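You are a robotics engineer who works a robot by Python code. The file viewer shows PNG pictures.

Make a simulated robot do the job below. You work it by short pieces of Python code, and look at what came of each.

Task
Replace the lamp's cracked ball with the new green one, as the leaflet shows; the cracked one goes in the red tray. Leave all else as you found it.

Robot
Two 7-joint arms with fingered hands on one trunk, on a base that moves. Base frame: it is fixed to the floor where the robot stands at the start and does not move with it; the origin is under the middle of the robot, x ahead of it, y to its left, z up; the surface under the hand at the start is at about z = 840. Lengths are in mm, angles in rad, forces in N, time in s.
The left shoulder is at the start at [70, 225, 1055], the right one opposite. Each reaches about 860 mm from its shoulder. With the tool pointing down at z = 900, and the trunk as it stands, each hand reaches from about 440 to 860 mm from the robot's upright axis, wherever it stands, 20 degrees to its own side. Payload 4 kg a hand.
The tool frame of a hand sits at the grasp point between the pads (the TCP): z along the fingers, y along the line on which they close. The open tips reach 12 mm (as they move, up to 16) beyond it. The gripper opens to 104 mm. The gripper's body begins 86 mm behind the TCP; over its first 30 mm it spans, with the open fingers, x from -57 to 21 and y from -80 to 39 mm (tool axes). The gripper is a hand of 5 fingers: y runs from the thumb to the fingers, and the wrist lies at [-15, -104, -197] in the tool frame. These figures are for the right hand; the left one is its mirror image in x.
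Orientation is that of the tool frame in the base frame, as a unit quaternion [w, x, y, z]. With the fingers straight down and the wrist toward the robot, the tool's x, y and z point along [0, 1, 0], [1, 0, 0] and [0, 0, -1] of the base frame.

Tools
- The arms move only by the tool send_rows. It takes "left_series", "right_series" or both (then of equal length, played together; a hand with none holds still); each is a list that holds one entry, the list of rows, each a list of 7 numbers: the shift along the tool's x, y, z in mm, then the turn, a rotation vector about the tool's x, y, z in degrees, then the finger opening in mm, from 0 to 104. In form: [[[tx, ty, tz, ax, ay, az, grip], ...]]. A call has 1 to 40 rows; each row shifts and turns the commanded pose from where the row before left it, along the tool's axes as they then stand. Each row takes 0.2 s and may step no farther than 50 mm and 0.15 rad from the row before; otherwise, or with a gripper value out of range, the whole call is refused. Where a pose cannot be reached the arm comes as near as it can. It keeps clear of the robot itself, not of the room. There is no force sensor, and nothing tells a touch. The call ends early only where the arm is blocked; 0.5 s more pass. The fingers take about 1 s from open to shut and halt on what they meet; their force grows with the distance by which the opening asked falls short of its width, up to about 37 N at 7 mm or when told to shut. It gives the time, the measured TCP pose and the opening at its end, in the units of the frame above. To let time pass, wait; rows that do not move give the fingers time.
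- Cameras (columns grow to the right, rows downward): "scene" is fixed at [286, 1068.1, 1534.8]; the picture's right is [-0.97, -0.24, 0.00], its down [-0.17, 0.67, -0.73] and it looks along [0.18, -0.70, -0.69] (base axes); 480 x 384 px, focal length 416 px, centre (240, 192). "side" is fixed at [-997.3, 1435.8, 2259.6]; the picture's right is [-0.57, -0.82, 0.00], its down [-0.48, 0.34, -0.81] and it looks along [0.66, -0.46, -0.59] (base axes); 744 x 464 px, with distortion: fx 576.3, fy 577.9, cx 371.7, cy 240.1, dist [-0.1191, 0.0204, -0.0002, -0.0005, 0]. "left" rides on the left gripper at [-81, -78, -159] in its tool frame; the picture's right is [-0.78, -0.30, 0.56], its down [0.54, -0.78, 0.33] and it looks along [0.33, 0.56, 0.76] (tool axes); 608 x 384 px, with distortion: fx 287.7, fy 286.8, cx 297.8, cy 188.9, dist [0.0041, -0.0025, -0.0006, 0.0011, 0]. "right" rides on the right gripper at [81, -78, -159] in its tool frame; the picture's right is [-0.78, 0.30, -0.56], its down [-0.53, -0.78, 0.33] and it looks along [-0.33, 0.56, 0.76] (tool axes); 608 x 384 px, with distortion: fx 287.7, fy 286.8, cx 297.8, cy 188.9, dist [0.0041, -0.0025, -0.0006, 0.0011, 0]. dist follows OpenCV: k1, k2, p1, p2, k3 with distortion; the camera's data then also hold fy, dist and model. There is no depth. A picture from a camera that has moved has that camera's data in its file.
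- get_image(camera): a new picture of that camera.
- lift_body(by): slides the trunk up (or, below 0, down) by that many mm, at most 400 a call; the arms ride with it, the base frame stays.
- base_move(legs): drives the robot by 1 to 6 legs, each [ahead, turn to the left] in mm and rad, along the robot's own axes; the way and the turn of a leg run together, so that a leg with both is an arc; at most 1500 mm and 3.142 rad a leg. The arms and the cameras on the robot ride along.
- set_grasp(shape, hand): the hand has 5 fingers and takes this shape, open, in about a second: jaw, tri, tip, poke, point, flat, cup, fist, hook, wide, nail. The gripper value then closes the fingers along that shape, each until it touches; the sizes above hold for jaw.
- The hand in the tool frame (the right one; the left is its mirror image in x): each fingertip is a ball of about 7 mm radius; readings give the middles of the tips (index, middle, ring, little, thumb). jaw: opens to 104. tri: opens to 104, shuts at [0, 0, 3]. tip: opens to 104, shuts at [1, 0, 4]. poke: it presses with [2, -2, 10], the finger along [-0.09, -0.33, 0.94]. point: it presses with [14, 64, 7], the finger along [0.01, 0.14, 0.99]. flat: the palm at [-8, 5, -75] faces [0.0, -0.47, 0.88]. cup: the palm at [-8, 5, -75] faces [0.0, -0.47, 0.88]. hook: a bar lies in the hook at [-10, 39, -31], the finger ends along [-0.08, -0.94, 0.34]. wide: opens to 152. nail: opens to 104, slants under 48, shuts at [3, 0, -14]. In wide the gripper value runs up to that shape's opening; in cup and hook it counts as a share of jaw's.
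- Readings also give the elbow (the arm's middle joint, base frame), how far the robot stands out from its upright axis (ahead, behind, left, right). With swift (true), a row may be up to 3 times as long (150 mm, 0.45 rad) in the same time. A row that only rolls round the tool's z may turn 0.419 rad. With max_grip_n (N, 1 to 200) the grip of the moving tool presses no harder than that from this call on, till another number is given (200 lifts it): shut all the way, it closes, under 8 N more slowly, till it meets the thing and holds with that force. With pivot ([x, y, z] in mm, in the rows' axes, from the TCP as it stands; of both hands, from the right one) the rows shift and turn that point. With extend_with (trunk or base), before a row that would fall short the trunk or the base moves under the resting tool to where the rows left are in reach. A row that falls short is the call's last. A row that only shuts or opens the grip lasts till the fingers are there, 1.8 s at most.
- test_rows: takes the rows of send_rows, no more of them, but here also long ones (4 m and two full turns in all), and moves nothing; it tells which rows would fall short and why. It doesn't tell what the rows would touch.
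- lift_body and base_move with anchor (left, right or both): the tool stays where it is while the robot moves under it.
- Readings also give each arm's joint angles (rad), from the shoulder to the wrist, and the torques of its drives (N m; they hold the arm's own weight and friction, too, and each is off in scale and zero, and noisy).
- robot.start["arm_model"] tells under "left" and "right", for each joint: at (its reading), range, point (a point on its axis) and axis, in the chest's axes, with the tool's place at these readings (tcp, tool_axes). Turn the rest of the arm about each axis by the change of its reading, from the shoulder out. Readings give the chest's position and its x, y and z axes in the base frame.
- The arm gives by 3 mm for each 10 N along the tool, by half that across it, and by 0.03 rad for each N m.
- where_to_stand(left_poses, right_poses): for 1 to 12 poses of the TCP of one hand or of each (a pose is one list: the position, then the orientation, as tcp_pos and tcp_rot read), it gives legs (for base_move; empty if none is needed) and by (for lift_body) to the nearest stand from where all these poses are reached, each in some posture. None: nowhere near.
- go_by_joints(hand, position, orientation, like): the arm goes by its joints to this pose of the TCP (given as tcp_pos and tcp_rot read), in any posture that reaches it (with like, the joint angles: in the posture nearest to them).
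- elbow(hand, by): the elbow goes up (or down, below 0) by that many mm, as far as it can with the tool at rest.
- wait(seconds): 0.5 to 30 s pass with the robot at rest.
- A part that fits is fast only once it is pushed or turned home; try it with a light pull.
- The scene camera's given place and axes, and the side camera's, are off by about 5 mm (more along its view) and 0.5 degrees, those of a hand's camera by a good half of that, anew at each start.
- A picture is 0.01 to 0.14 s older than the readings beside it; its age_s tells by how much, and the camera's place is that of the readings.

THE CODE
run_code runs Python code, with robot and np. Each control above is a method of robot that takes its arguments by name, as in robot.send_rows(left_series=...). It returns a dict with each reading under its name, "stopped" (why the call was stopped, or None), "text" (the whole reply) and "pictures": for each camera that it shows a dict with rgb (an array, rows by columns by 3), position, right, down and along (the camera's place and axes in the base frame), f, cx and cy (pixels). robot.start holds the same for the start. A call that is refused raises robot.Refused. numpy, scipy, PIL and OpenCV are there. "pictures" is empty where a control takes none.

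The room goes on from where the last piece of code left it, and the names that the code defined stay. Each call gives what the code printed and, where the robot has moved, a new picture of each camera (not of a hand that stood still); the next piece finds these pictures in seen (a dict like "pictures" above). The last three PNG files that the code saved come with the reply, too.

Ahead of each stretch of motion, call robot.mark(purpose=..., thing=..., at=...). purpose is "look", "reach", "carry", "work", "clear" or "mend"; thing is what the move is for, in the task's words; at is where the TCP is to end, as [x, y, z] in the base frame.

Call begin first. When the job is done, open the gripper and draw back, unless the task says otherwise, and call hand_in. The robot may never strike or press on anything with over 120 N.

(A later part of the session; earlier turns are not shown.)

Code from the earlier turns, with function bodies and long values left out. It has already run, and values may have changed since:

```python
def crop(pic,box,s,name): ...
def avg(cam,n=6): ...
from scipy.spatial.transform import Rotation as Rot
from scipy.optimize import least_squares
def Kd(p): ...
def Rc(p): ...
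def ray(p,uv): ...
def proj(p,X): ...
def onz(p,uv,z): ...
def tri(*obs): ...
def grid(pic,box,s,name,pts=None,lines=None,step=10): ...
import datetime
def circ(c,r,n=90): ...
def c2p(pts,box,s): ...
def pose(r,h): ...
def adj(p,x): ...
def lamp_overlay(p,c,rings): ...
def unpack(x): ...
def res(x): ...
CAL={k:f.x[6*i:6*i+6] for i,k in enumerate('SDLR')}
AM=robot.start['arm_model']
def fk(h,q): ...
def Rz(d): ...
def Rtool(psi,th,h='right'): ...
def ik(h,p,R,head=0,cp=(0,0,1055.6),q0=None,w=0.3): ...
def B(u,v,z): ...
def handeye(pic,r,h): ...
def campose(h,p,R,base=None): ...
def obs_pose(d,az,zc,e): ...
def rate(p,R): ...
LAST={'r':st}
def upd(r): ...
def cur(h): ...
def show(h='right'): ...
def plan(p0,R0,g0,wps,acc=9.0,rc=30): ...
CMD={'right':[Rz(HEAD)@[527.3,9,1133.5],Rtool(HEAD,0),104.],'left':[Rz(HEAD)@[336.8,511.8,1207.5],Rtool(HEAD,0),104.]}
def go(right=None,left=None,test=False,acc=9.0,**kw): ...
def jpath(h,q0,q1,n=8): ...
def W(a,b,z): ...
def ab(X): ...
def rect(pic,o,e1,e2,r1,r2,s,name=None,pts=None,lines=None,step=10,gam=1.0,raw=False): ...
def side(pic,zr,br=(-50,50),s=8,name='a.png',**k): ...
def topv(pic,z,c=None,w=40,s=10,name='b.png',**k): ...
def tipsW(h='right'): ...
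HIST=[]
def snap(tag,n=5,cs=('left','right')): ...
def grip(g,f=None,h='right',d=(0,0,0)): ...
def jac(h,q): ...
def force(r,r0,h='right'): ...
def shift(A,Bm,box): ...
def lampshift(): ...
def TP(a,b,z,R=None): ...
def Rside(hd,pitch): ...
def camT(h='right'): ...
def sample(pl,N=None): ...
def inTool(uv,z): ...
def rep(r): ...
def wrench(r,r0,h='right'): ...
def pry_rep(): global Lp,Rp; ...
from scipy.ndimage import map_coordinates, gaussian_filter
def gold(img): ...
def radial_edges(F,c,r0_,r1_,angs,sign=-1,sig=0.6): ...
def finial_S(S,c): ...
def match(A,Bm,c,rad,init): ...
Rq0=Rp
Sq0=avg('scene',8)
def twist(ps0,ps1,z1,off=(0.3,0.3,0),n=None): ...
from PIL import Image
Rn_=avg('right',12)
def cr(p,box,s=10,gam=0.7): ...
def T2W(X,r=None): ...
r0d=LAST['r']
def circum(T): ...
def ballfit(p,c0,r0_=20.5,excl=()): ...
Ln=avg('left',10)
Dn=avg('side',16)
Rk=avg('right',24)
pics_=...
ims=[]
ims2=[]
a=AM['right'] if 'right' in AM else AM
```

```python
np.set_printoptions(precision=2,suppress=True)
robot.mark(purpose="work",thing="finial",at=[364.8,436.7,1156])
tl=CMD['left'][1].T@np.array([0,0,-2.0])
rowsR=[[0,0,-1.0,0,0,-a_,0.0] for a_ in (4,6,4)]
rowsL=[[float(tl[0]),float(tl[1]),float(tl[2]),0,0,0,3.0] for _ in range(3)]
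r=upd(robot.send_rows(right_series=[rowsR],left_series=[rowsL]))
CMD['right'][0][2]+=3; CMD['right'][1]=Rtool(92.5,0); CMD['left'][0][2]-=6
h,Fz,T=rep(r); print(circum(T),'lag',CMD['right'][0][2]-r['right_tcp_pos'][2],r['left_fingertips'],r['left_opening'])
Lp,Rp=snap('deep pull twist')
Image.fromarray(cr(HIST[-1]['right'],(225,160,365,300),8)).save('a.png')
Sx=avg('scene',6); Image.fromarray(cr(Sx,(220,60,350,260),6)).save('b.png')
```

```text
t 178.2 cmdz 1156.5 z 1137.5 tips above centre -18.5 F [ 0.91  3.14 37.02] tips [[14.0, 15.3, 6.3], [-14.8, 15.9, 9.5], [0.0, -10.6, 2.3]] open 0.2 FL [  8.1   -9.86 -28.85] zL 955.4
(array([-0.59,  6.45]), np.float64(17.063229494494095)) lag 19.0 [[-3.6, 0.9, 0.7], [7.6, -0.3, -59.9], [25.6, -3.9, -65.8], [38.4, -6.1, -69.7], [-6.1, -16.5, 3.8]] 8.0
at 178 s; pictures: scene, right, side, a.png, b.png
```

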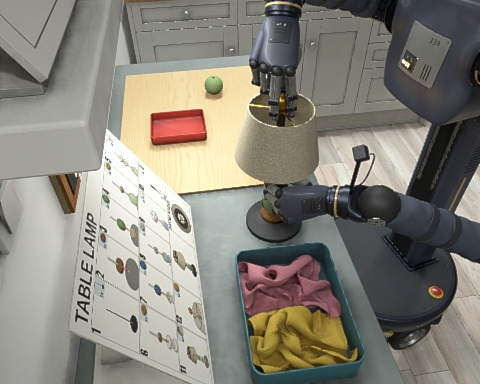

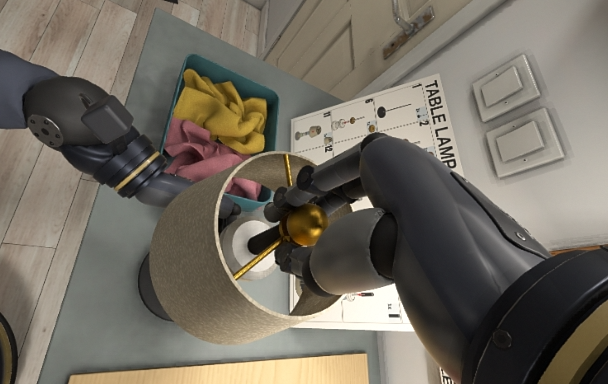

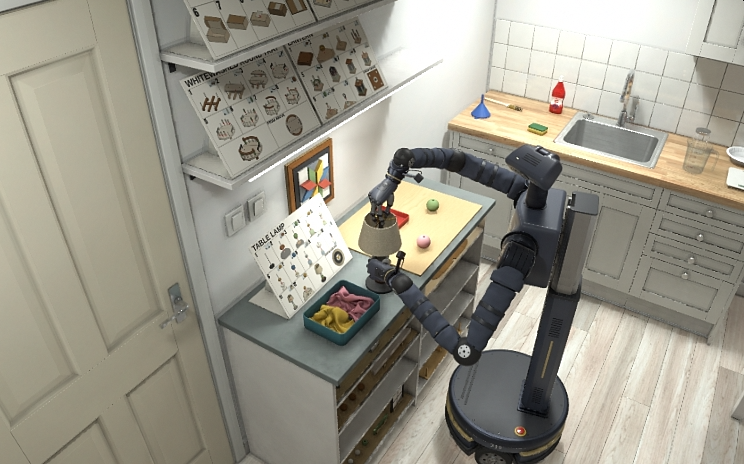

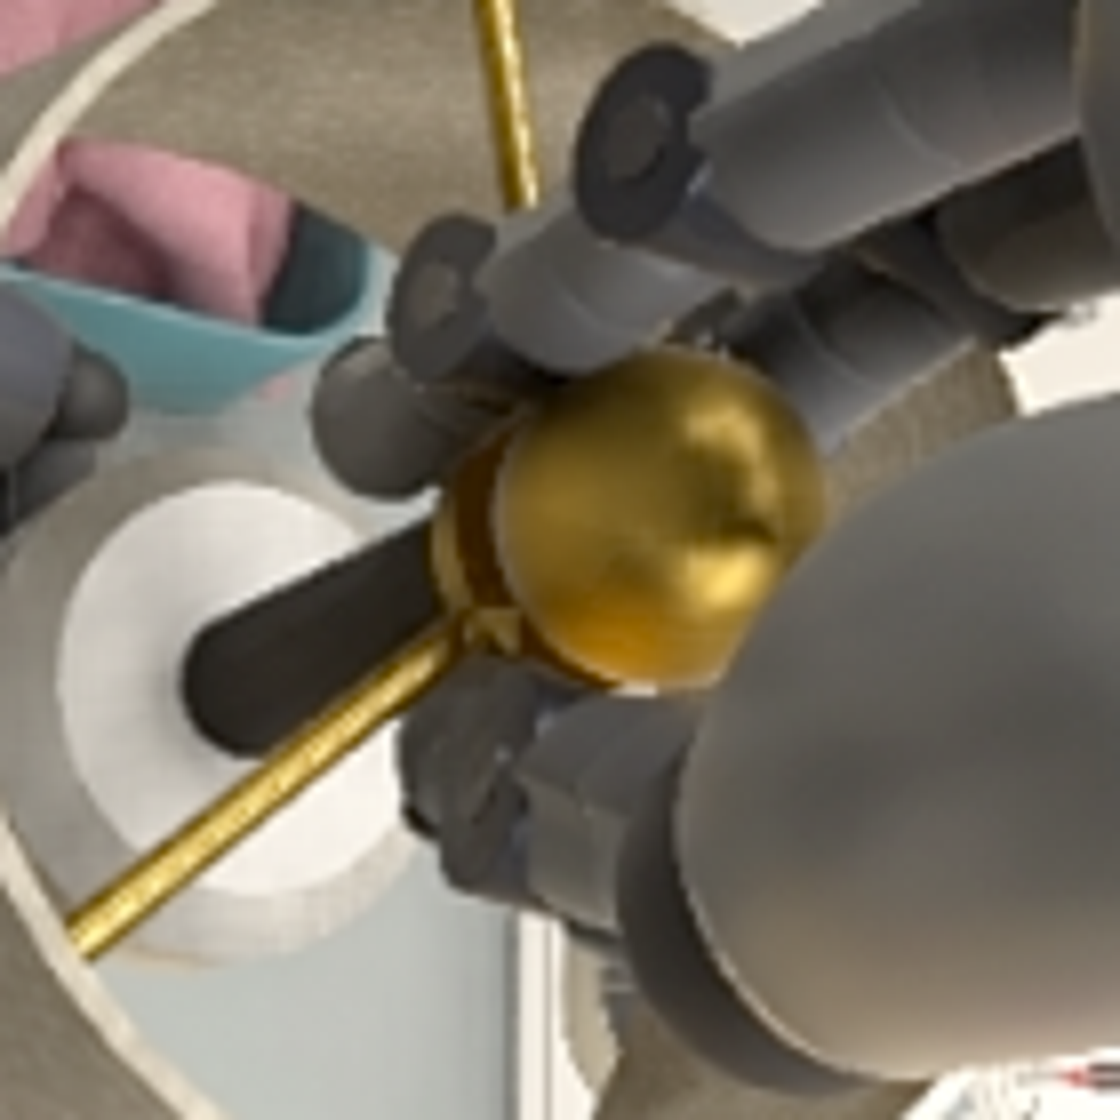

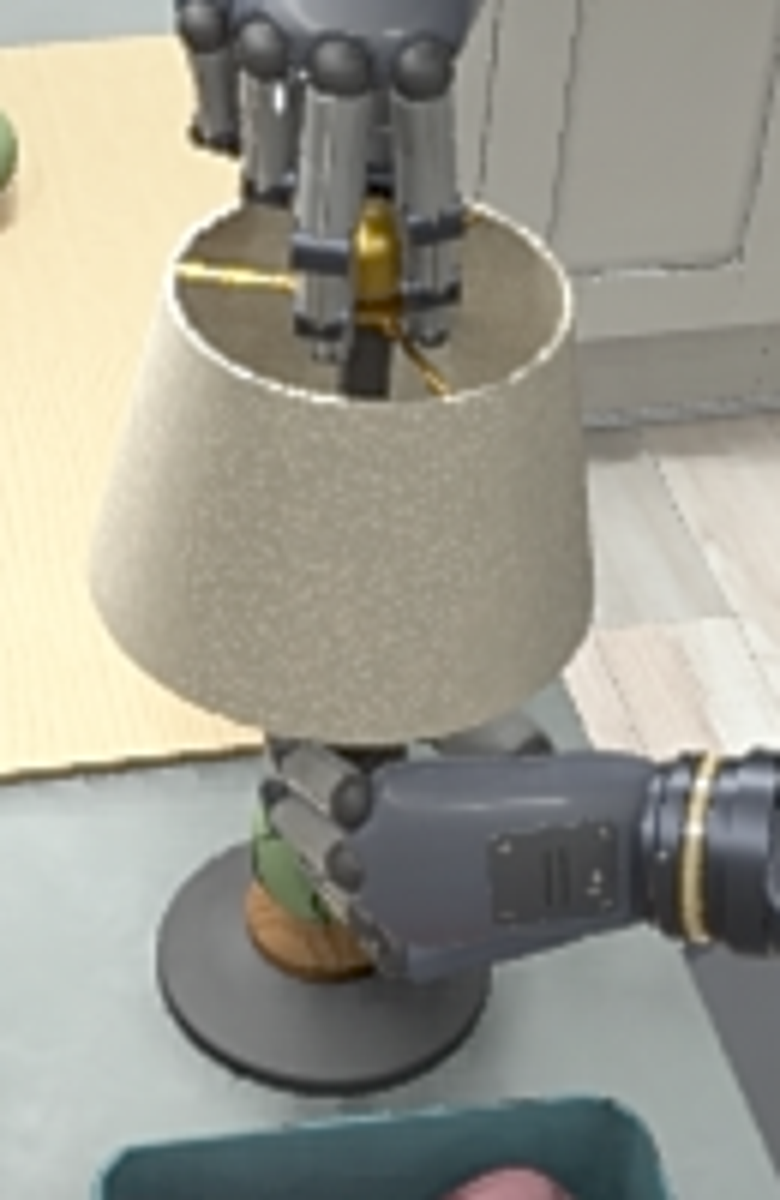

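```python
for rows in ([[0,0,0,0,0,20,0]]*12,):
    t=robot.test_rows(right_series=[rows]); print(t['text'])
for i in (41,42,44): print(HIST[i]['r']['right_joint angles'],HIST[i]['r']['right_elbow'],[v for k,v in HIST[i]['r'].items() if 'allow' in k])
```

```text
right hand would fall short: row 5, 6, 7, 8, 9, 10, 11, 12 (row 5: the arm would meet the robot's body; short by 0.0 mm and 0.314 rad; no clear posture reaches the last pose from here; it does with the base 200.0 mm ahead and 0.0 to the left; with extend_with the robot looks for a place from which the rows are in reach)
right fingertips at the last pose, as now bent (base frame): [[361.0, 415.0, 1149.0], [340.0, 434.0, 1144.0], [354.0, 459.0, 1220.0], [349.0, 471.0, 1226.0], [371.0, 443.0, 1152.0]]
[2.103, -0.276, -1.604, 0.965, -1.7, 1.707, -1.627] [345.9, 98.3, 1290.7] [[0.0, -1.222]]
[1.838, 0.005, -1.264, 1.131, -1.532, 1.314, -3.007] [436.6, 51.8, 1228.2] [[1.396, 0.0]]
[1.866, 0.021, -1.365, 1.248, -1.676, 1.297, -2.608] [435.6, 44.8, 1231.6] [[1.222, -0.175]]
at 178 s; pictures: scene, side
```

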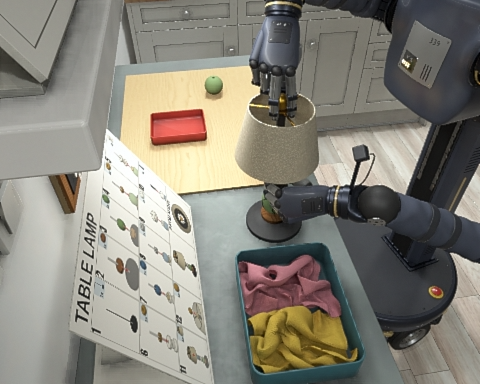

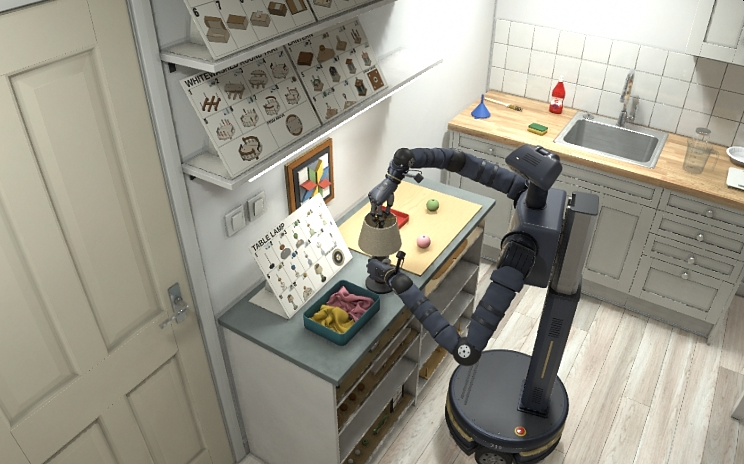

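```python
robot.mark(purpose="reach",thing="finial",at=[364.8,436.7,1151.5])
def Lrow(dz,g=3.0):
    t=CMD['left'][1].T@np.array([0,0,float(dz)]); CMD['left'][0][2]+=dz; return [float(t[0]),float(t[1]),float(t[2]),0,0,0,g]
seq=[(-7,0,0,3),(-8,0,0,3),(-4,0,0,2),(0.5,0,46,0),(1,0,46,0),(5,0,46,0),(6,5,46,0),(1.5,15,46,0),(0,21,46,0),(0,21,46,0),(0,14.5,46,0)]
rowsR=[[0,0,float(-dz),0,0,float(a_),float(g)] for dz,a_,g,_ in seq]; rowsL=[Lrow(x[3]) for x in seq]
r=upd(robot.send_rows(right_series=[rowsR],left_series=[rowsL]))
CMD['right'][0][2]+=sum(x[0] for x in seq); CMD['right'][1]=Rtool(92.5-sum(x[1] for x in seq),0); CMD['right'][2]=46.0
print(CMD['right'][0],92.5-sum(x[1] for x in seq)); rep(r); pm,Rm=pose(r,'right'); print(pm,np.degrees(np.arctan2(Rm[1,1],Rm[0,1])))
Lp,Rp=snap('around 8',n=10); Rq1=HIST[-1]['right']; Sq1=avg('scene',16)
box=(195,205,325,295)
Image.fromarray(np.vstack([cr(Rq0,box),cr(Rq1,box)])).save('a.png')
```

```text
[ 364.83  436.73 1151.5 ] 16.0
t 181.9 cmdz 1151.5 z 1149.7 tips above centre -4.3 F [-4.43  3.08 -3.71] tips [[8.6, 30.5, 4.5], [-8.9, 30.2, 4.3], [0.6, -31.2, 3.1]] open 44.5 FL [  5.17  -6.19 -12.56] zL 954.7
[ 365.5  436.9 1149.7] 15.686755244359446
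at 182 s; pictures: scene, right, left, side, a.png
```

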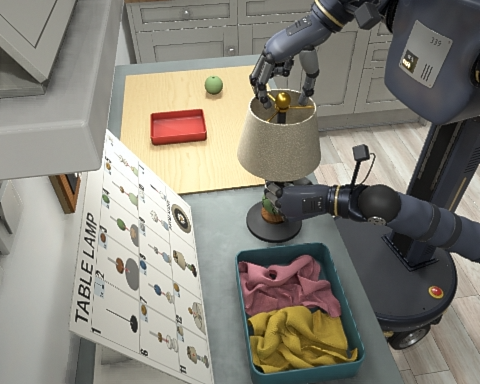

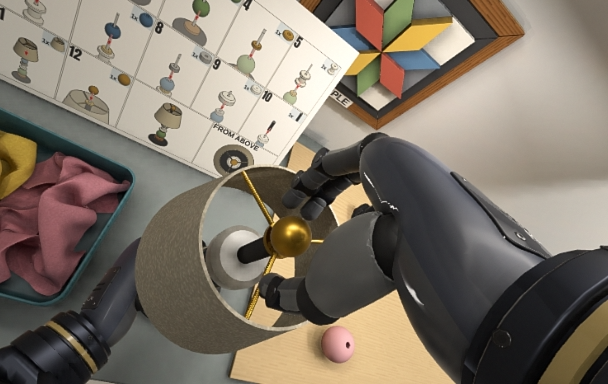

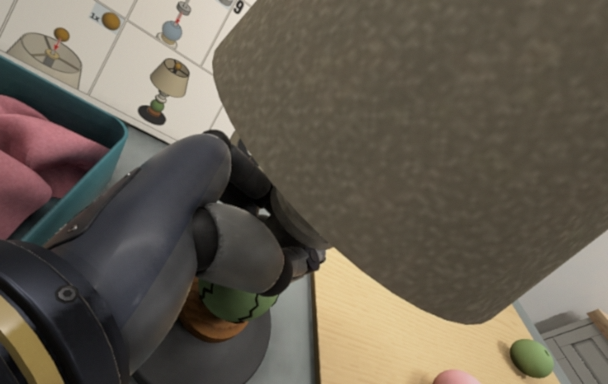

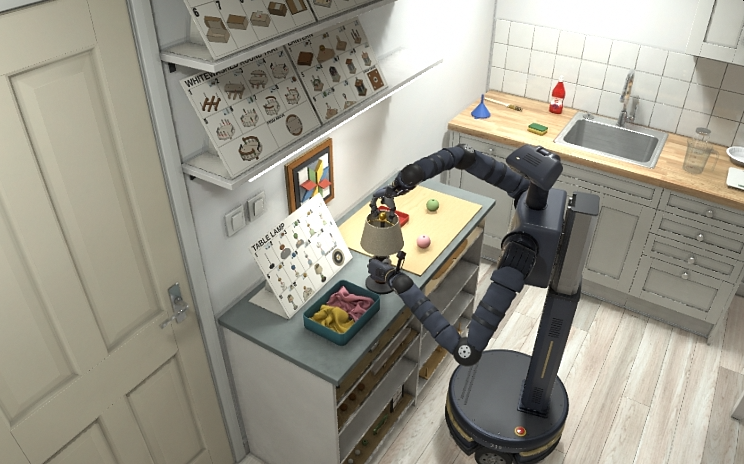

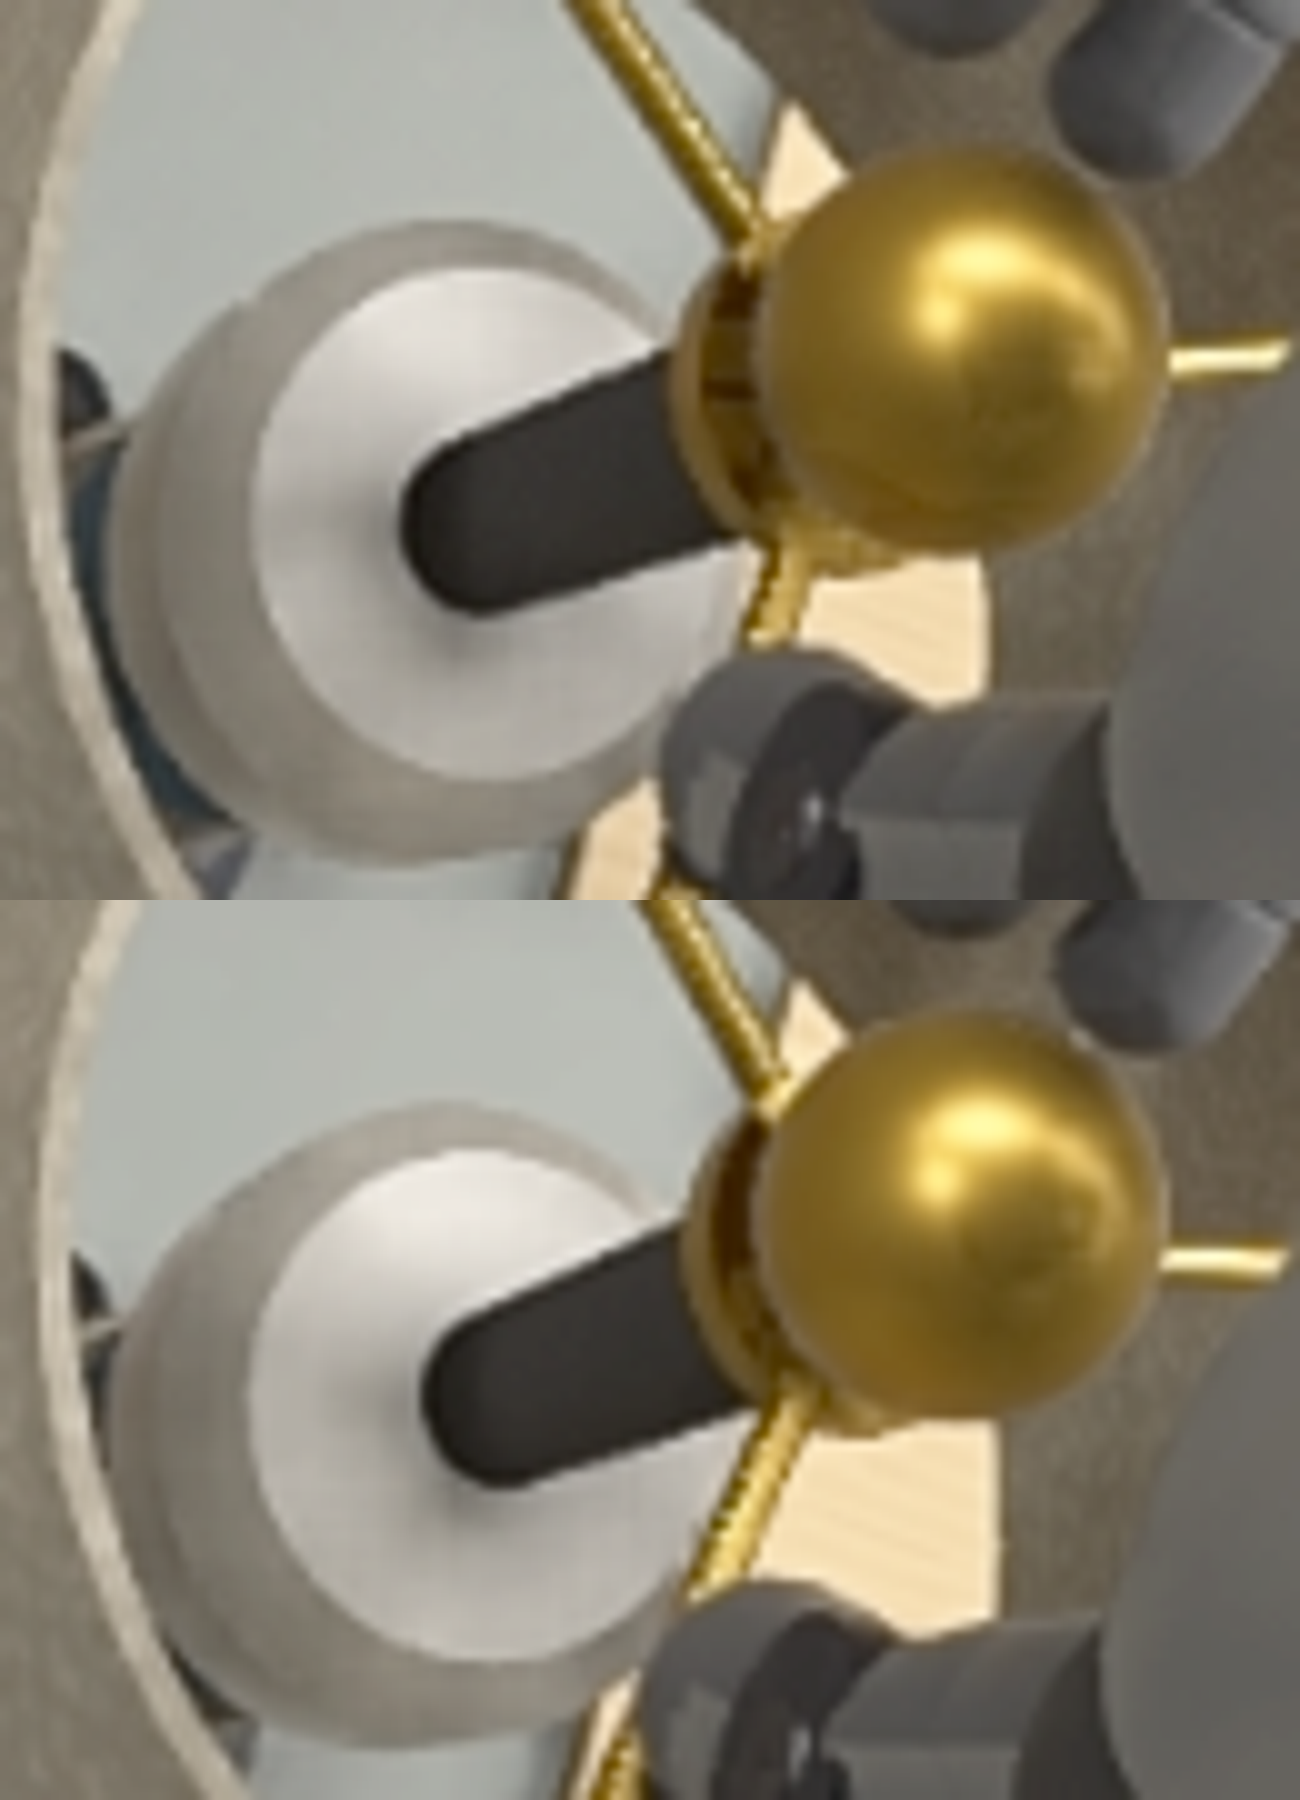

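```python
box=(232,80,332,250)
Image.fromarray(np.hstack([cr(Sq0,box,7,0.9),cr(Sq1,box,7,0.9)])).save('a.png')
box=(262,86,306,130)
Image.fromarray(np.hstack([cr(Sq0,box,16,0.9),cr(Sq1,box,16,0.9)])).save('b.png')
print('ball',match(Sq0,Sq1,(285,100.5),6.0,(-1.5,0)))
for nm,bx in (('base',(247,212,305,243)),('base front',(255,230,295,243)),('shade low',(238,150,326,182)),('rim front',(262,116,310,128)),('box',(232,242,330,262))): print(nm,shift(Sq0,Sq1,bx))
```

```text
ball (array([-2.71, -0.06]), np.float64(5.0004866568896))
base [-2.09  0.12  0.99]
base front [-2.13  0.1   1.  ]
shade low [-2.81 -0.29  0.97]
rim front [-3.44 -0.32  0.95]
box [-0.17  0.09  0.99]
at 182 s; pictures: a.png, b.png
```

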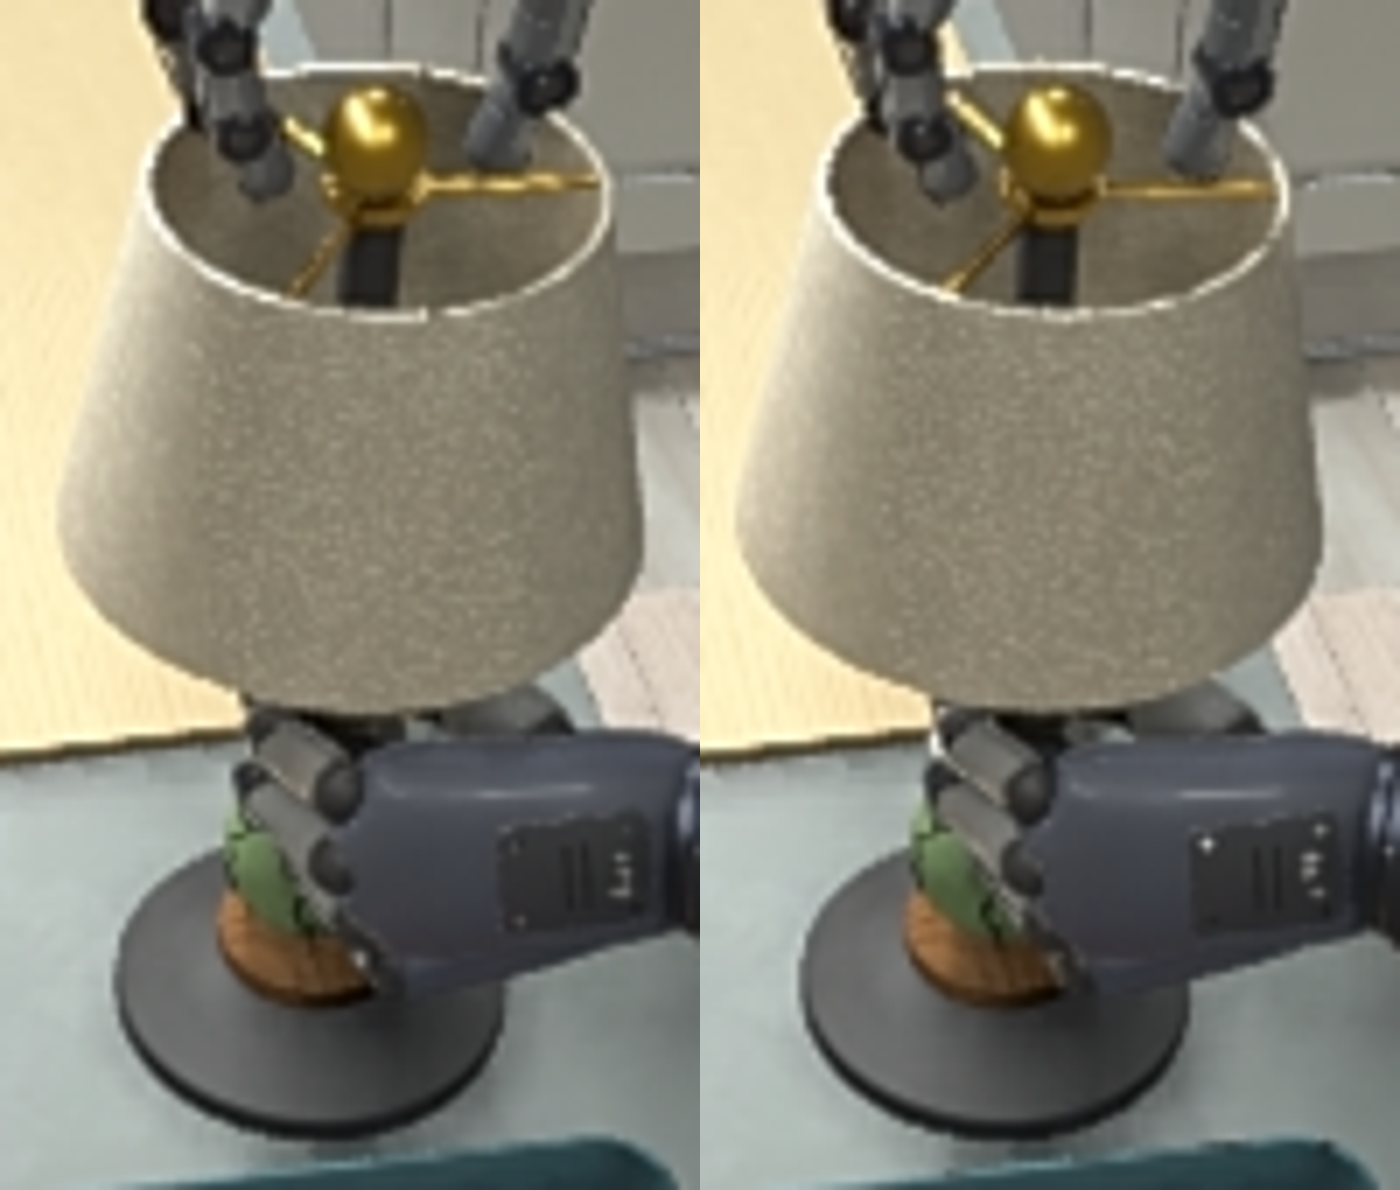

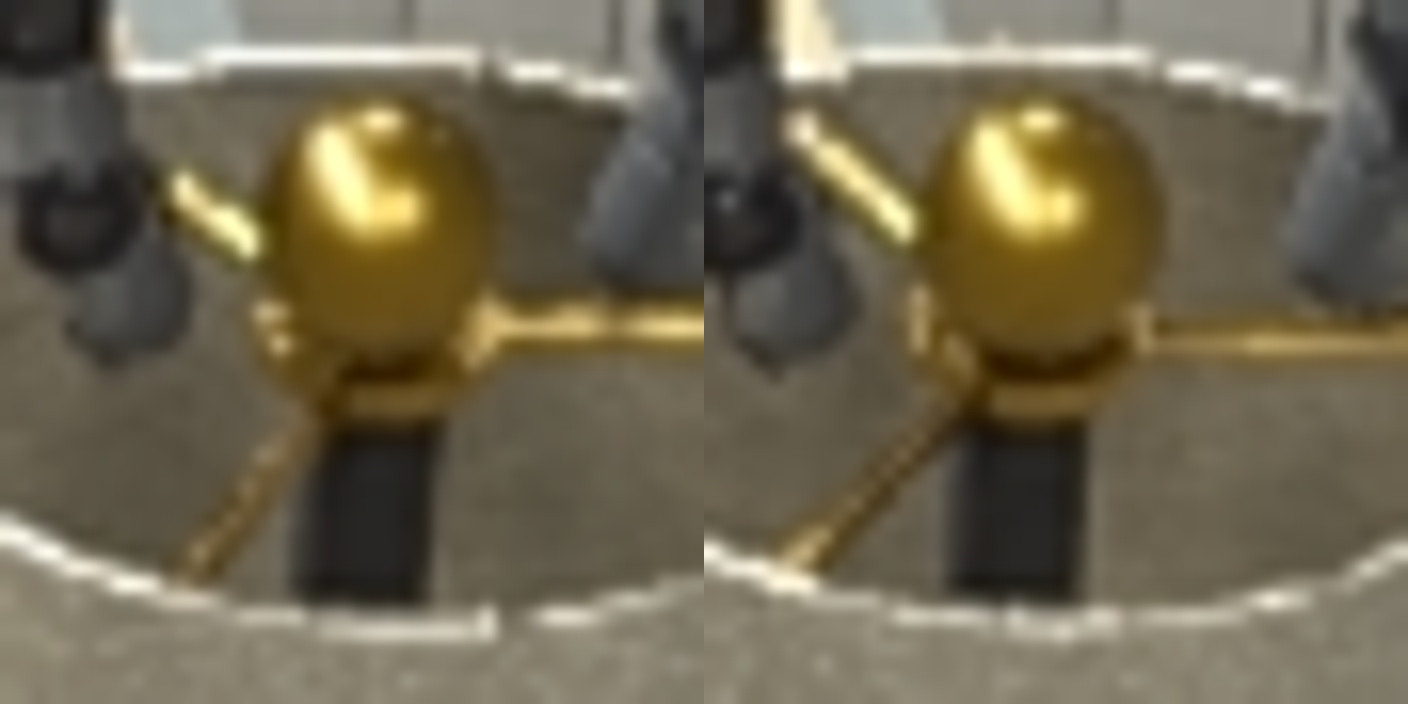

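```python
def centre_shift(px,zb=1148.5,want=(-0.5,0.8)):
    p,R=cur('right'); X=inTool(px,p[2]-zb); d=R@np.array([X[0]-want[0],X[1]-want[1],0]); d[2]=0; print('ball tool',X,'world',T2W(X),'shift',d); return d
def rise(Sa,Sb,ca=(285,100.5),bx=(255,230,295,243),init=None):
    sb=shift(Sa,Sb,bx)[:2]; X0=W(0,0,845); Sc_=adj(Sa,CAL['S']); u0=np.ravel(proj(Sc_,X0+[0,60,0]))
    dX=np.ravel(onz(Sc_,u0+sb,845))-np.ravel(onz(Sc_,u0,845)); Xb=W(0,0,1148.)
    e=np.ravel(proj(Sc_,Xb+dX))-np.ravel(proj(Sc_,Xb)); m,sd=match(Sa,Sb,ca,6.0,e if init is None else e+init)
    print('base shift',dX,'ball px',m,'expected',e,'rise %.2f'%(-(m[1]-e[1])/0.51),'sd %.1f'%sd); return -(m[1]-e[1])/0.51
rise(Sq0,Sq1); r0=LAST['r']
d=centre_shift((290.8,236.3))
TW=[11,19,20,19,10]
def stroke_rows(d0=None,pull=5.0,sgn=1):
    rows=[]
    if d0 is not None: rows.append([float(d0[0]),float(d0[1]),float(d0[2]),0,0,0,36.0])
    rows.append([0,0,0,0,0,0,0.0])
    for a_,f_ in zip(TW,(0.3,0.3,0.2,0.1,0.1)): rows.append([0,0,-pull*f_,0,0,-sgn*a_,0.0])
    return rows
def back_rows(pull=5.0,sgn=1,g=40.0):
    return [[0,0,pull,0,0,0,g],[0,0,0,0,0,0,g]]+[[0,0,0,0,0,sgn*a_,g] for a_ in (16,23,23,17)]
robot.mark(purpose="work",thing="finial",at=(CMD['right'][0]+d).tolist())
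t=CMD['right'][1].T@d; CMD['right'][0]=CMD['right'][0]+d
for k in range(2):
    r=upd(robot.send_rows(right_series=[stroke_rows(t if k==0 else None)],max_grip_n=16)); h,Fz,T=rep(r); print('   lag',CMD['right'][0][2]+5-r['right_tcp_pos'][2],circum(T))
    r=upd(robot.send_rows(right_series=[back_rows()])); print('   back',r['right_tcp_pos'],r['right_opening'])
CMD['right'][2]=40.0
Lp,Rp=snap('around 9',n=10); Rq2=HIST[-1]['right']; Sq2=avg('scene',16)
rise(Sq1,Sq2,ca=(282.3,100.4)); rise(Sq0,Sq2)
box=(195,205,325,295)
Image.fromarray(np.vstack([cr(Rq1,box),cr(Rq2,box)])).save('a.png')
```

```text
base shift [ 4.33  1.35 -0.  ] ball px [-2.71 -0.06] expected [-2.64  0.09] rise 0.30 sd 5.0
ball tool [-0.1   2.82  1.2 ] world [ 368.25  437.57 1148.51] shift [1.84 0.93 0.  ]
t 184.4 cmdz 1151.5 z 1152.2 tips above centre -1.8 F [ 2.08 -4.09 11.6 ] tips [[9.7, 12.4, 4.5], [-8.9, 11.9, 4.6], [1.4, -14.8, 2.8]] open 10.1 FL [  4.04  -5.57 -14.61] zL 954.7
   lag 4.2999999999999545 (array([0.72, 0.27]), np.float64(15.089454547564399))
   back [366.2, 438.0, 1149.9] 40.2
t 189.4 cmdz 1151.5 z 1152.3 tips above centre -0.5 F [ 5.6  -7.68  8.8 ] tips [[8.1, 14.4, 4.1], [-10.1, 11.0, 2.7], [0.5, -14.6, 1.6]] open 14.3 FL [  3.11  -3.17 -14.63] zL 954.7
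   lag 4.2000000000000455 (array([1.24, 0.7 ]), np.float64(15.319500157691074))
   back [365.3, 437.7, 1148.8] 40.9
base shift [-0.37 -0.43  0.  ] ball px [ 0.37 -0.18] expected [ 0.26 -0.1 ] rise 0.16 sd 6.6
base shift [3.82 0.95 0.  ] ball px [-2.33 -0.24] expected [-2.3   0.01] rise 0.49 sd 6.8
at 191 s; pictures: scene, right, side, a.png
```

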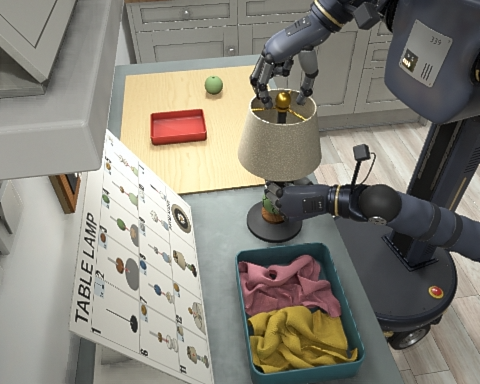

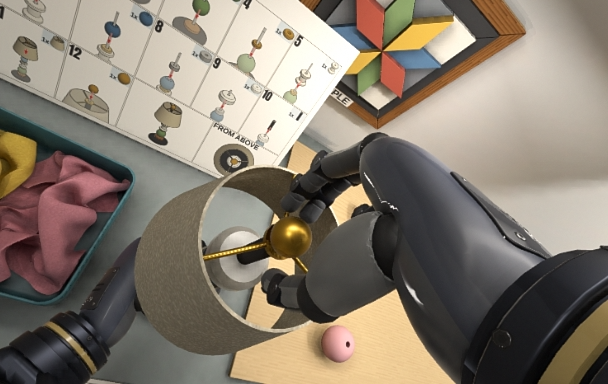

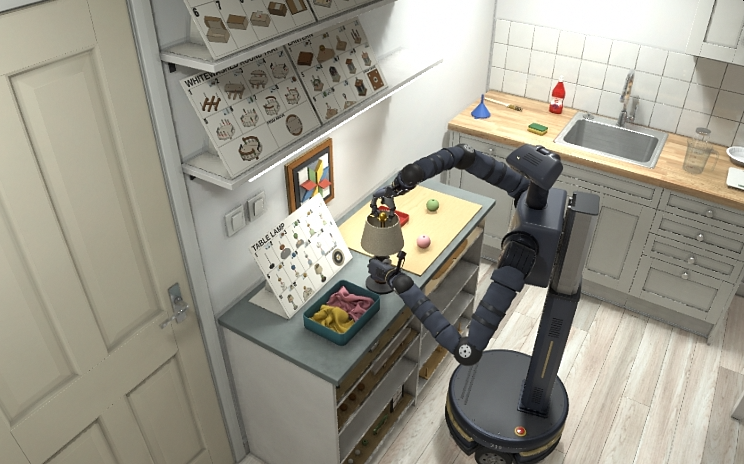

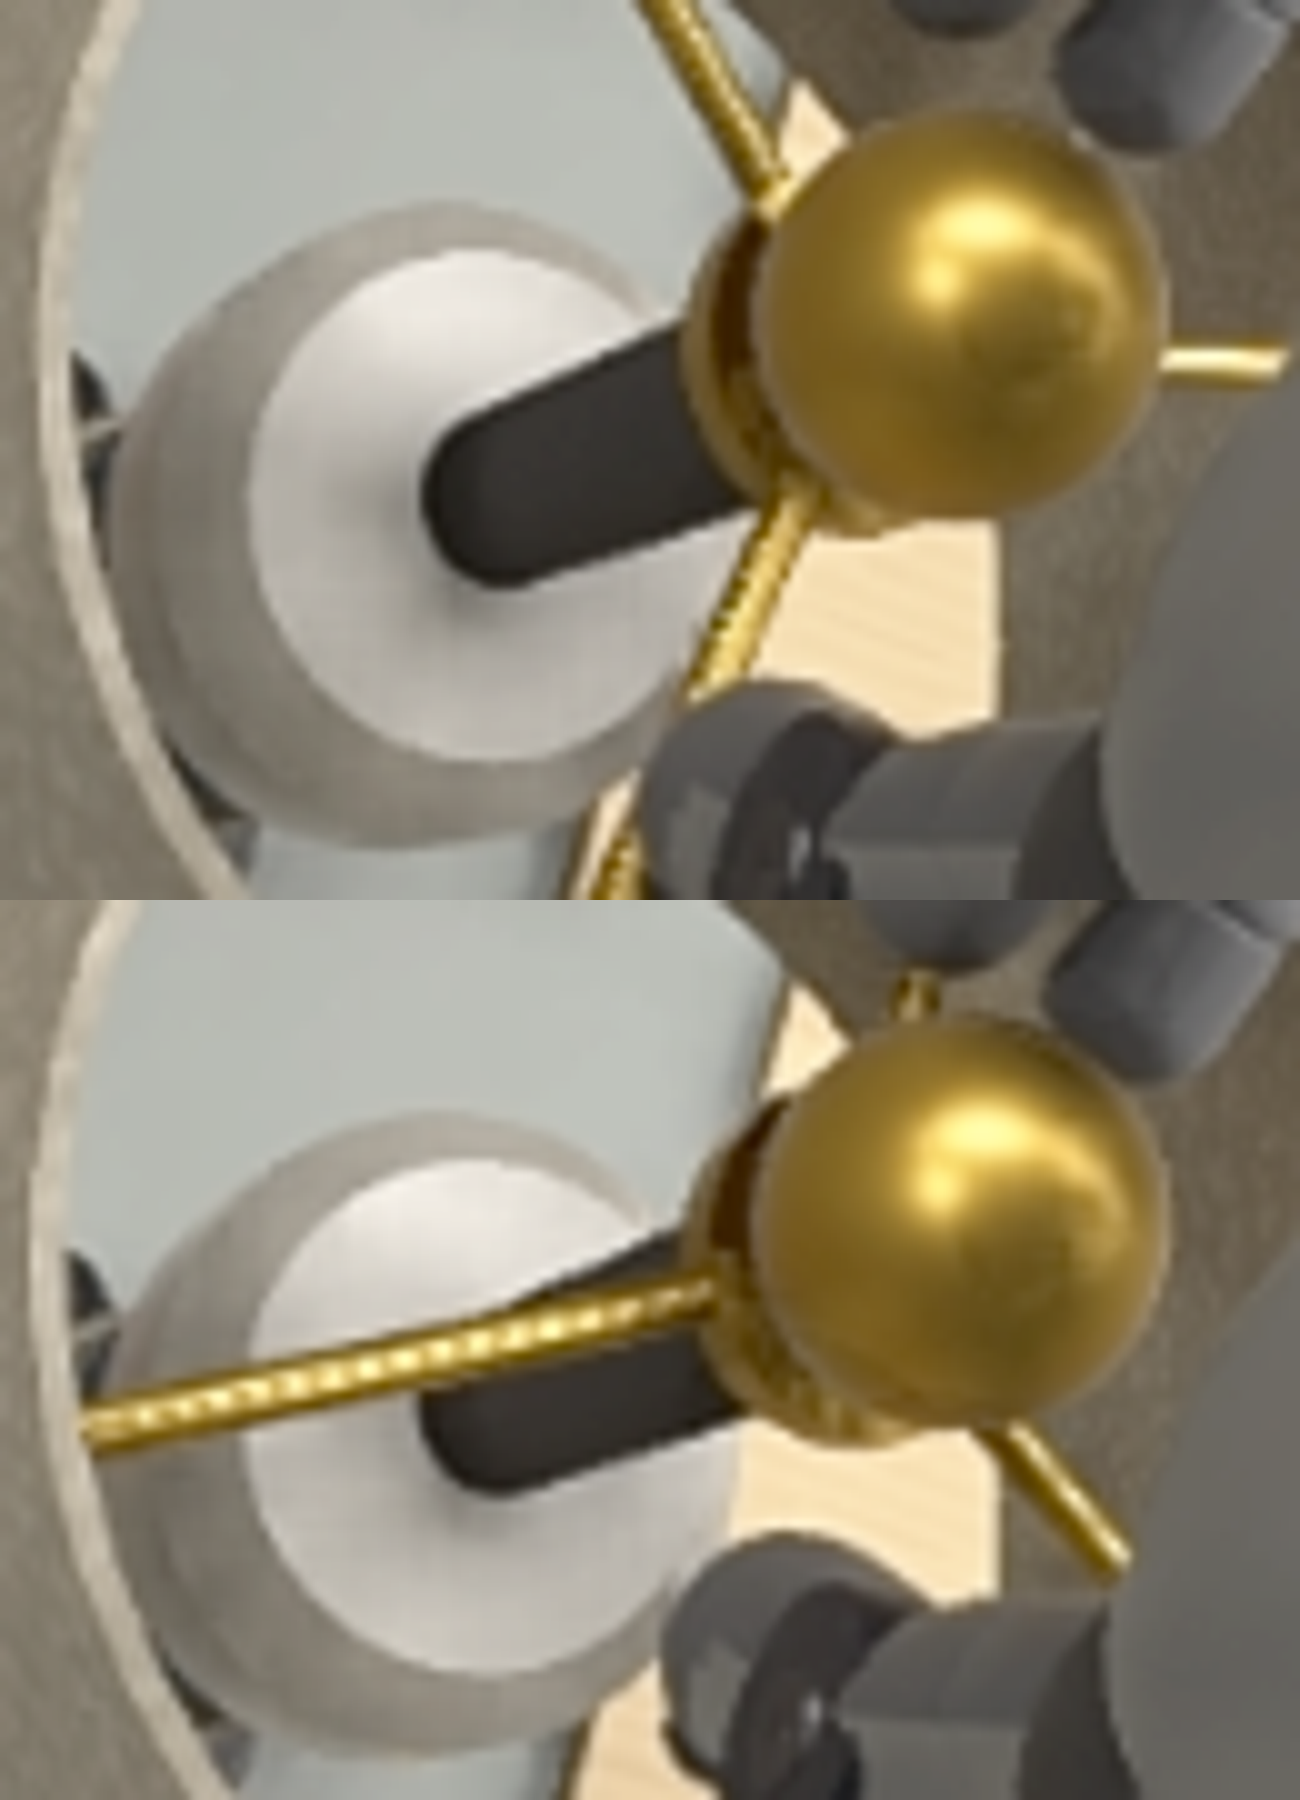

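```python
def edgefit(p,c0,r0_,angs,fn,w=3.0):
    a=gaussian_filter(fn(p['rgb'].astype(float)),0.6); pts=[]
    for an in np.radians(angs):
        rr=np.arange(r0_-w,r0_+w,0.1); v=map_coordinates(a,[c0[1]+rr*np.sin(an),c0[0]+rr*np.cos(an)],order=3); g=np.abs(np.gradient(v)); g=np.maximum(g-0.5*g.max(),0)
        e=(g*rr).sum()/g.sum(); pts.append((c0[0]+e*np.cos(an),c0[1]+e*np.sin(an)))
    return np.array(pts)
def mshift(A,Bm,pts_,fn,init=(0,0)):
    a=gaussian_filter(fn(A['rgb'].astype(float)),0.7); b=gaussian_filter(fn(Bm['rgb'].astype(float)),0.7)
    t=map_coordinates(a,[pts_[:,1],pts_[:,0]],order=3); c=pts_.mean(0)
    f=least_squares(lambda x:map_coordinates(b,[pts_[:,1]+x[1],pts_[:,0]+x[0]],order=3)*x[2]+x[3]-t,[init[0],init[1],1,0],loss='soft_l1',f_scale=np.std(t)*0.08); return f.x[:2],np.std(f.fun)/np.std(t)
def ringpts(c,r0_,r1_,angs):
    rr,an=np.meshgrid(np.arange(r0_,r1_,0.5),np.radians(angs)); return np.stack([c[0]+rr*np.cos(an),c[1]+rr*np.sin(an)],-1).reshape(-1,2)
gray=lambda a:a.sum(2)/3
yel=lambda a:a[...,0]-a[...,2]
def relpose(A,Bm):
    Ac=adj(A,CAL['R']); X=[];U=[]
    for bx,z in [((60,150,135,200),900),((70,225,135,300),895),((10,160,70,220),880),((10,240,70,300),885),((320,325,360,365),875),((225,335,262,384),847),((470,345,520,384),847)]:
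        s_=shift(A,Bm,bx); c=np.array([(bx[0]+bx[2])/2,(bx[1]+bx[3])/2]); X.append(np.ravel(onz(Ac,c,z))); U.append(c+s_[:2])
    for bx,d in [((10,10,70,70),620),((60,70,130,130),600),((100,5,160,65),560),((150,70,210,140),540),((215,10,280,80),490),((215,100,280,150),500),((280,40,335,110),460),((340,10,420,90),640),((420,10,500,70),640),((350,90,420,128),650)]:
        s_=shift(A,Bm,bx); c=np.array([(bx[0]+bx[2])/2,(bx[1]+bx[3])/2]); v=np.ravel(ray(Ac,c)); X.append(Ac['position']+v/np.linalg.norm(v)*d); U.append(c+s_[:2])
    X=np.array(X);U=np.array(U)
    def mk_(x):
        c=dict(Ac); Rm=Rot.from_rotvec(x[3:]/1000).as_matrix(); c['position']=Ac['position']+x[:3]
        for k_ in('right','down','along'): c[k_]=Rm@np.array(Ac[k_])
        return c
    f=least_squares(lambda x:np.r_[(proj(mk_(x),X)-U).ravel()/0.05,(x[:3]-(np.array(Bm['position'])-A['position']))/0.8],np.zeros(6),loss='soft_l1'); print('cam move',f.x,'rms px',np.std(f.fun[:-3])*0.05,'read',np.array(Bm['position'])-A['position'])
    return Ac,mk_(f.x)
def rise2(A,Bm,cb,cd):
    Ac,Bc=relpose(A,Bm)
    sb,e1_=mshift(A,Bm,ringpts(cb,18,24,np.r_[-75:-55:2,-35:-5:2,12:40:2,70:95:2]),yel); sd_,e2_=mshift(A,Bm,ringpts(cd,22,29,np.r_[-160:-60:2,30:100:2,125:150:2]),gray)
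    Xb=np.ravel(onz(Ac,np.array(cb),1148.5)); Xd=np.ravel(onz(Ac,np.array(cd),1076.)); dl=np.ravel(onz(Bc,np.array(cd)+sd_,1076.))-Xd
    f=least_squares(lambda x:np.ravel(proj(Bc,Xb+dl+[0,0,x[0]]))-(np.array(cb)+sb),[0.])
    print('ball',sb,e1_,'disc',sd_,e2_,'lamp shift',dl,'RISE %.2f'%f.x[0],'resid',f.fun,'axis',Xb,Xd)
rise2(Rq1,Rq2,(290.4,236.2),(244.3,255.2))
rise2(Rq0,Rq1,(290.8,239.3),(244.4,256.8))
rise2(Rq0,Rq2,(290.8,239.3),(244.4,256.8))
```

```text
cam move [ 0.88  0.16 -0.46 -1.67  3.03 -0.52] rms px 0.1857290367933011 read [2.  0.3 0.5]
ball [0.14 1.45] 0.6555563386509682 disc [-0.54  1.1 ] 0.4023982074918492 lamp shift [-1.18 -0.38  0.  ] RISE 0.68 resid [-0.02 -0.04] axis [ 367.99  437.1  1148.5 ] [ 366.1   437.38 1076.  ]
cam move [ 2.62 -0.15  0.42  3.58  0.9  -2.76] rms px 0.4919988134534921 read [ 4.48 -0.35 -0.09]
ball [-0.68 -3.31] 0.38715960290358264 disc [-0.08 -1.76] 0.3938284845569003 lamp shift [3.41 1.43 0.  ] RISE 0.26 resid [0.32 0.83] axis [ 361.86  434.71 1148.5 ] [ 360.26  435.04 1076.  ]
cam move [ 3.63 -0.7  -0.01  3.1   4.14 -2.34] rms px 0.43556436921648817 read [ 6.48 -0.05  0.41]
ball [-0.32 -2.15] 0.5604545205384011 disc [-0.4 -0.7] 0.21175376068251608 lamp shift [2.5  0.61 0.  ] RISE 1.09 resid [0.36 0.97] axis [ 361.86  434.71 1148.5 ] [ 360.26  435.04 1076.  ]
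at 191 s; pictures: none, as the robot has not moved
```

```python
NSTROKE=2
ends=[]
d=centre_shift((291.0,237.2)); d[2]=1.5
robot.mark(purpose="work",thing="finial",at=(CMD['right'][0]+d).tolist())
t=CMD['right'][1].T@d; CMD['right'][0]=CMD['right'][0]+d
for k in range(3):
    r=upd(robot.send_rows(right_series=[stroke_rows(t if k==0 else None,pull=5.0)],max_grip_n=13)); h,Fz,T=rep(r); NSTROKE+=1
    lag=CMD['right'][0][2]+5-r['right_tcp_pos'][2]; print('   lag',lag,circum(T))
    ends.append(avg('right',2))
    r=upd(robot.send_rows(right_series=[back_rows()])); print('   back',r['right_tcp_pos'],r['right_opening'])
Lp,Rp=snap('around 10',n=10); Rq3=HIST[-1]['right']; Sq3=avg('scene',16)
rise(Sq2,Sq3,ca=(282.7,100.2)); rise(Sq0,Sq3)
box=(195,205,325,295)
Image.fromarray(np.vstack([cr(Rq2,box),cr(Rq3,box)])).save('a.png')
Image.fromarray(np.hstack([cr(e_,(240,205,320,275),6) for e_ in ends])).save('b.png')
rise2(Rq2,Rq3,(290.6,237.6),(243.8,256.3))
```

```text
ball tool [-0.03  1.87  0.3 ] world [ 367.11  438.18 1148.5 ] shift [0.91 0.74 0.  ]
t 193.7 cmdz 1153.0 z 1152.3 tips above centre -0.8 F [ 3.42 -2.59 13.68] tips [[9.3, 15.6, 3.6], [-8.9, 16.5, 2.8], [2.1, -18.7, 3.0]] open 18.9 FL [  2.76  -4.04 -13.3 ] zL 954.5
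   lag 5.7000000000000455 (array([-0.6 , -0.23]), np.float64(18.670448174641404))
   back [367.6, 437.0, 1151.2] 39.8
t 198.6 cmdz 1153.0 z 1154.3 tips above centre 0.3 F [-0.68 -2.9  10.75] tips [[9.6, 15.7, 4.5], [-8.4, 15.2, 3.7], [0.8, -17.7, 3.8]] open 15.4 FL [  6.83  -6.51 -14.  ] zL 954.6
   lag 3.7000000000000455 (array([1.03, 0.1 ]), np.float64(17.801071130046168))
   back [367.4, 436.8, 1152.2] 39.0
t 202.8 cmdz 1153.0 z 1153.4 tips above centre -0.4 F [ 0.87 -1.98 14.28] tips [[9.7, 15.8, 3.7], [-9.5, 13.0, 3.9], [1.3, -19.7, 3.7]] open 18.3 FL [  3.72  -3.56 -14.36] zL 954.5
   lag 4.599999999999909 (array([ 2.38, -1.21]), np.float64(18.52037698533982))
   back [367.7, 437.8, 1150.9] 38.7
base shift [ 0.01 -0.03  0.  ] ball px [ 0.   -0.37] expected [-0.   -0.01] rise 0.70 sd 8.3
base shift [3.86 0.95 0.  ] ball px [-2.33 -0.61] expected [-2.33  0.01] rise 1.20 sd 11.3
cam move [ 0.91  0.88  0.26  0.48 -7.22 -4.01] rms px 0.2886185280038442 read [0.  1.9 0.5]
ball [-1.3   3.34] 0.20532080739722813 disc [-1.79  3.19] 0.261716821107872 lamp shift [-0.38 -0.14  0.  ] RISE 0.55 resid [-0.03 -0.09] axis [ 368.73  436.72 1148.5 ] [ 366.12  437.35 1076.  ]
at 205 s; pictures: scene, side, a.png, b.png
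```

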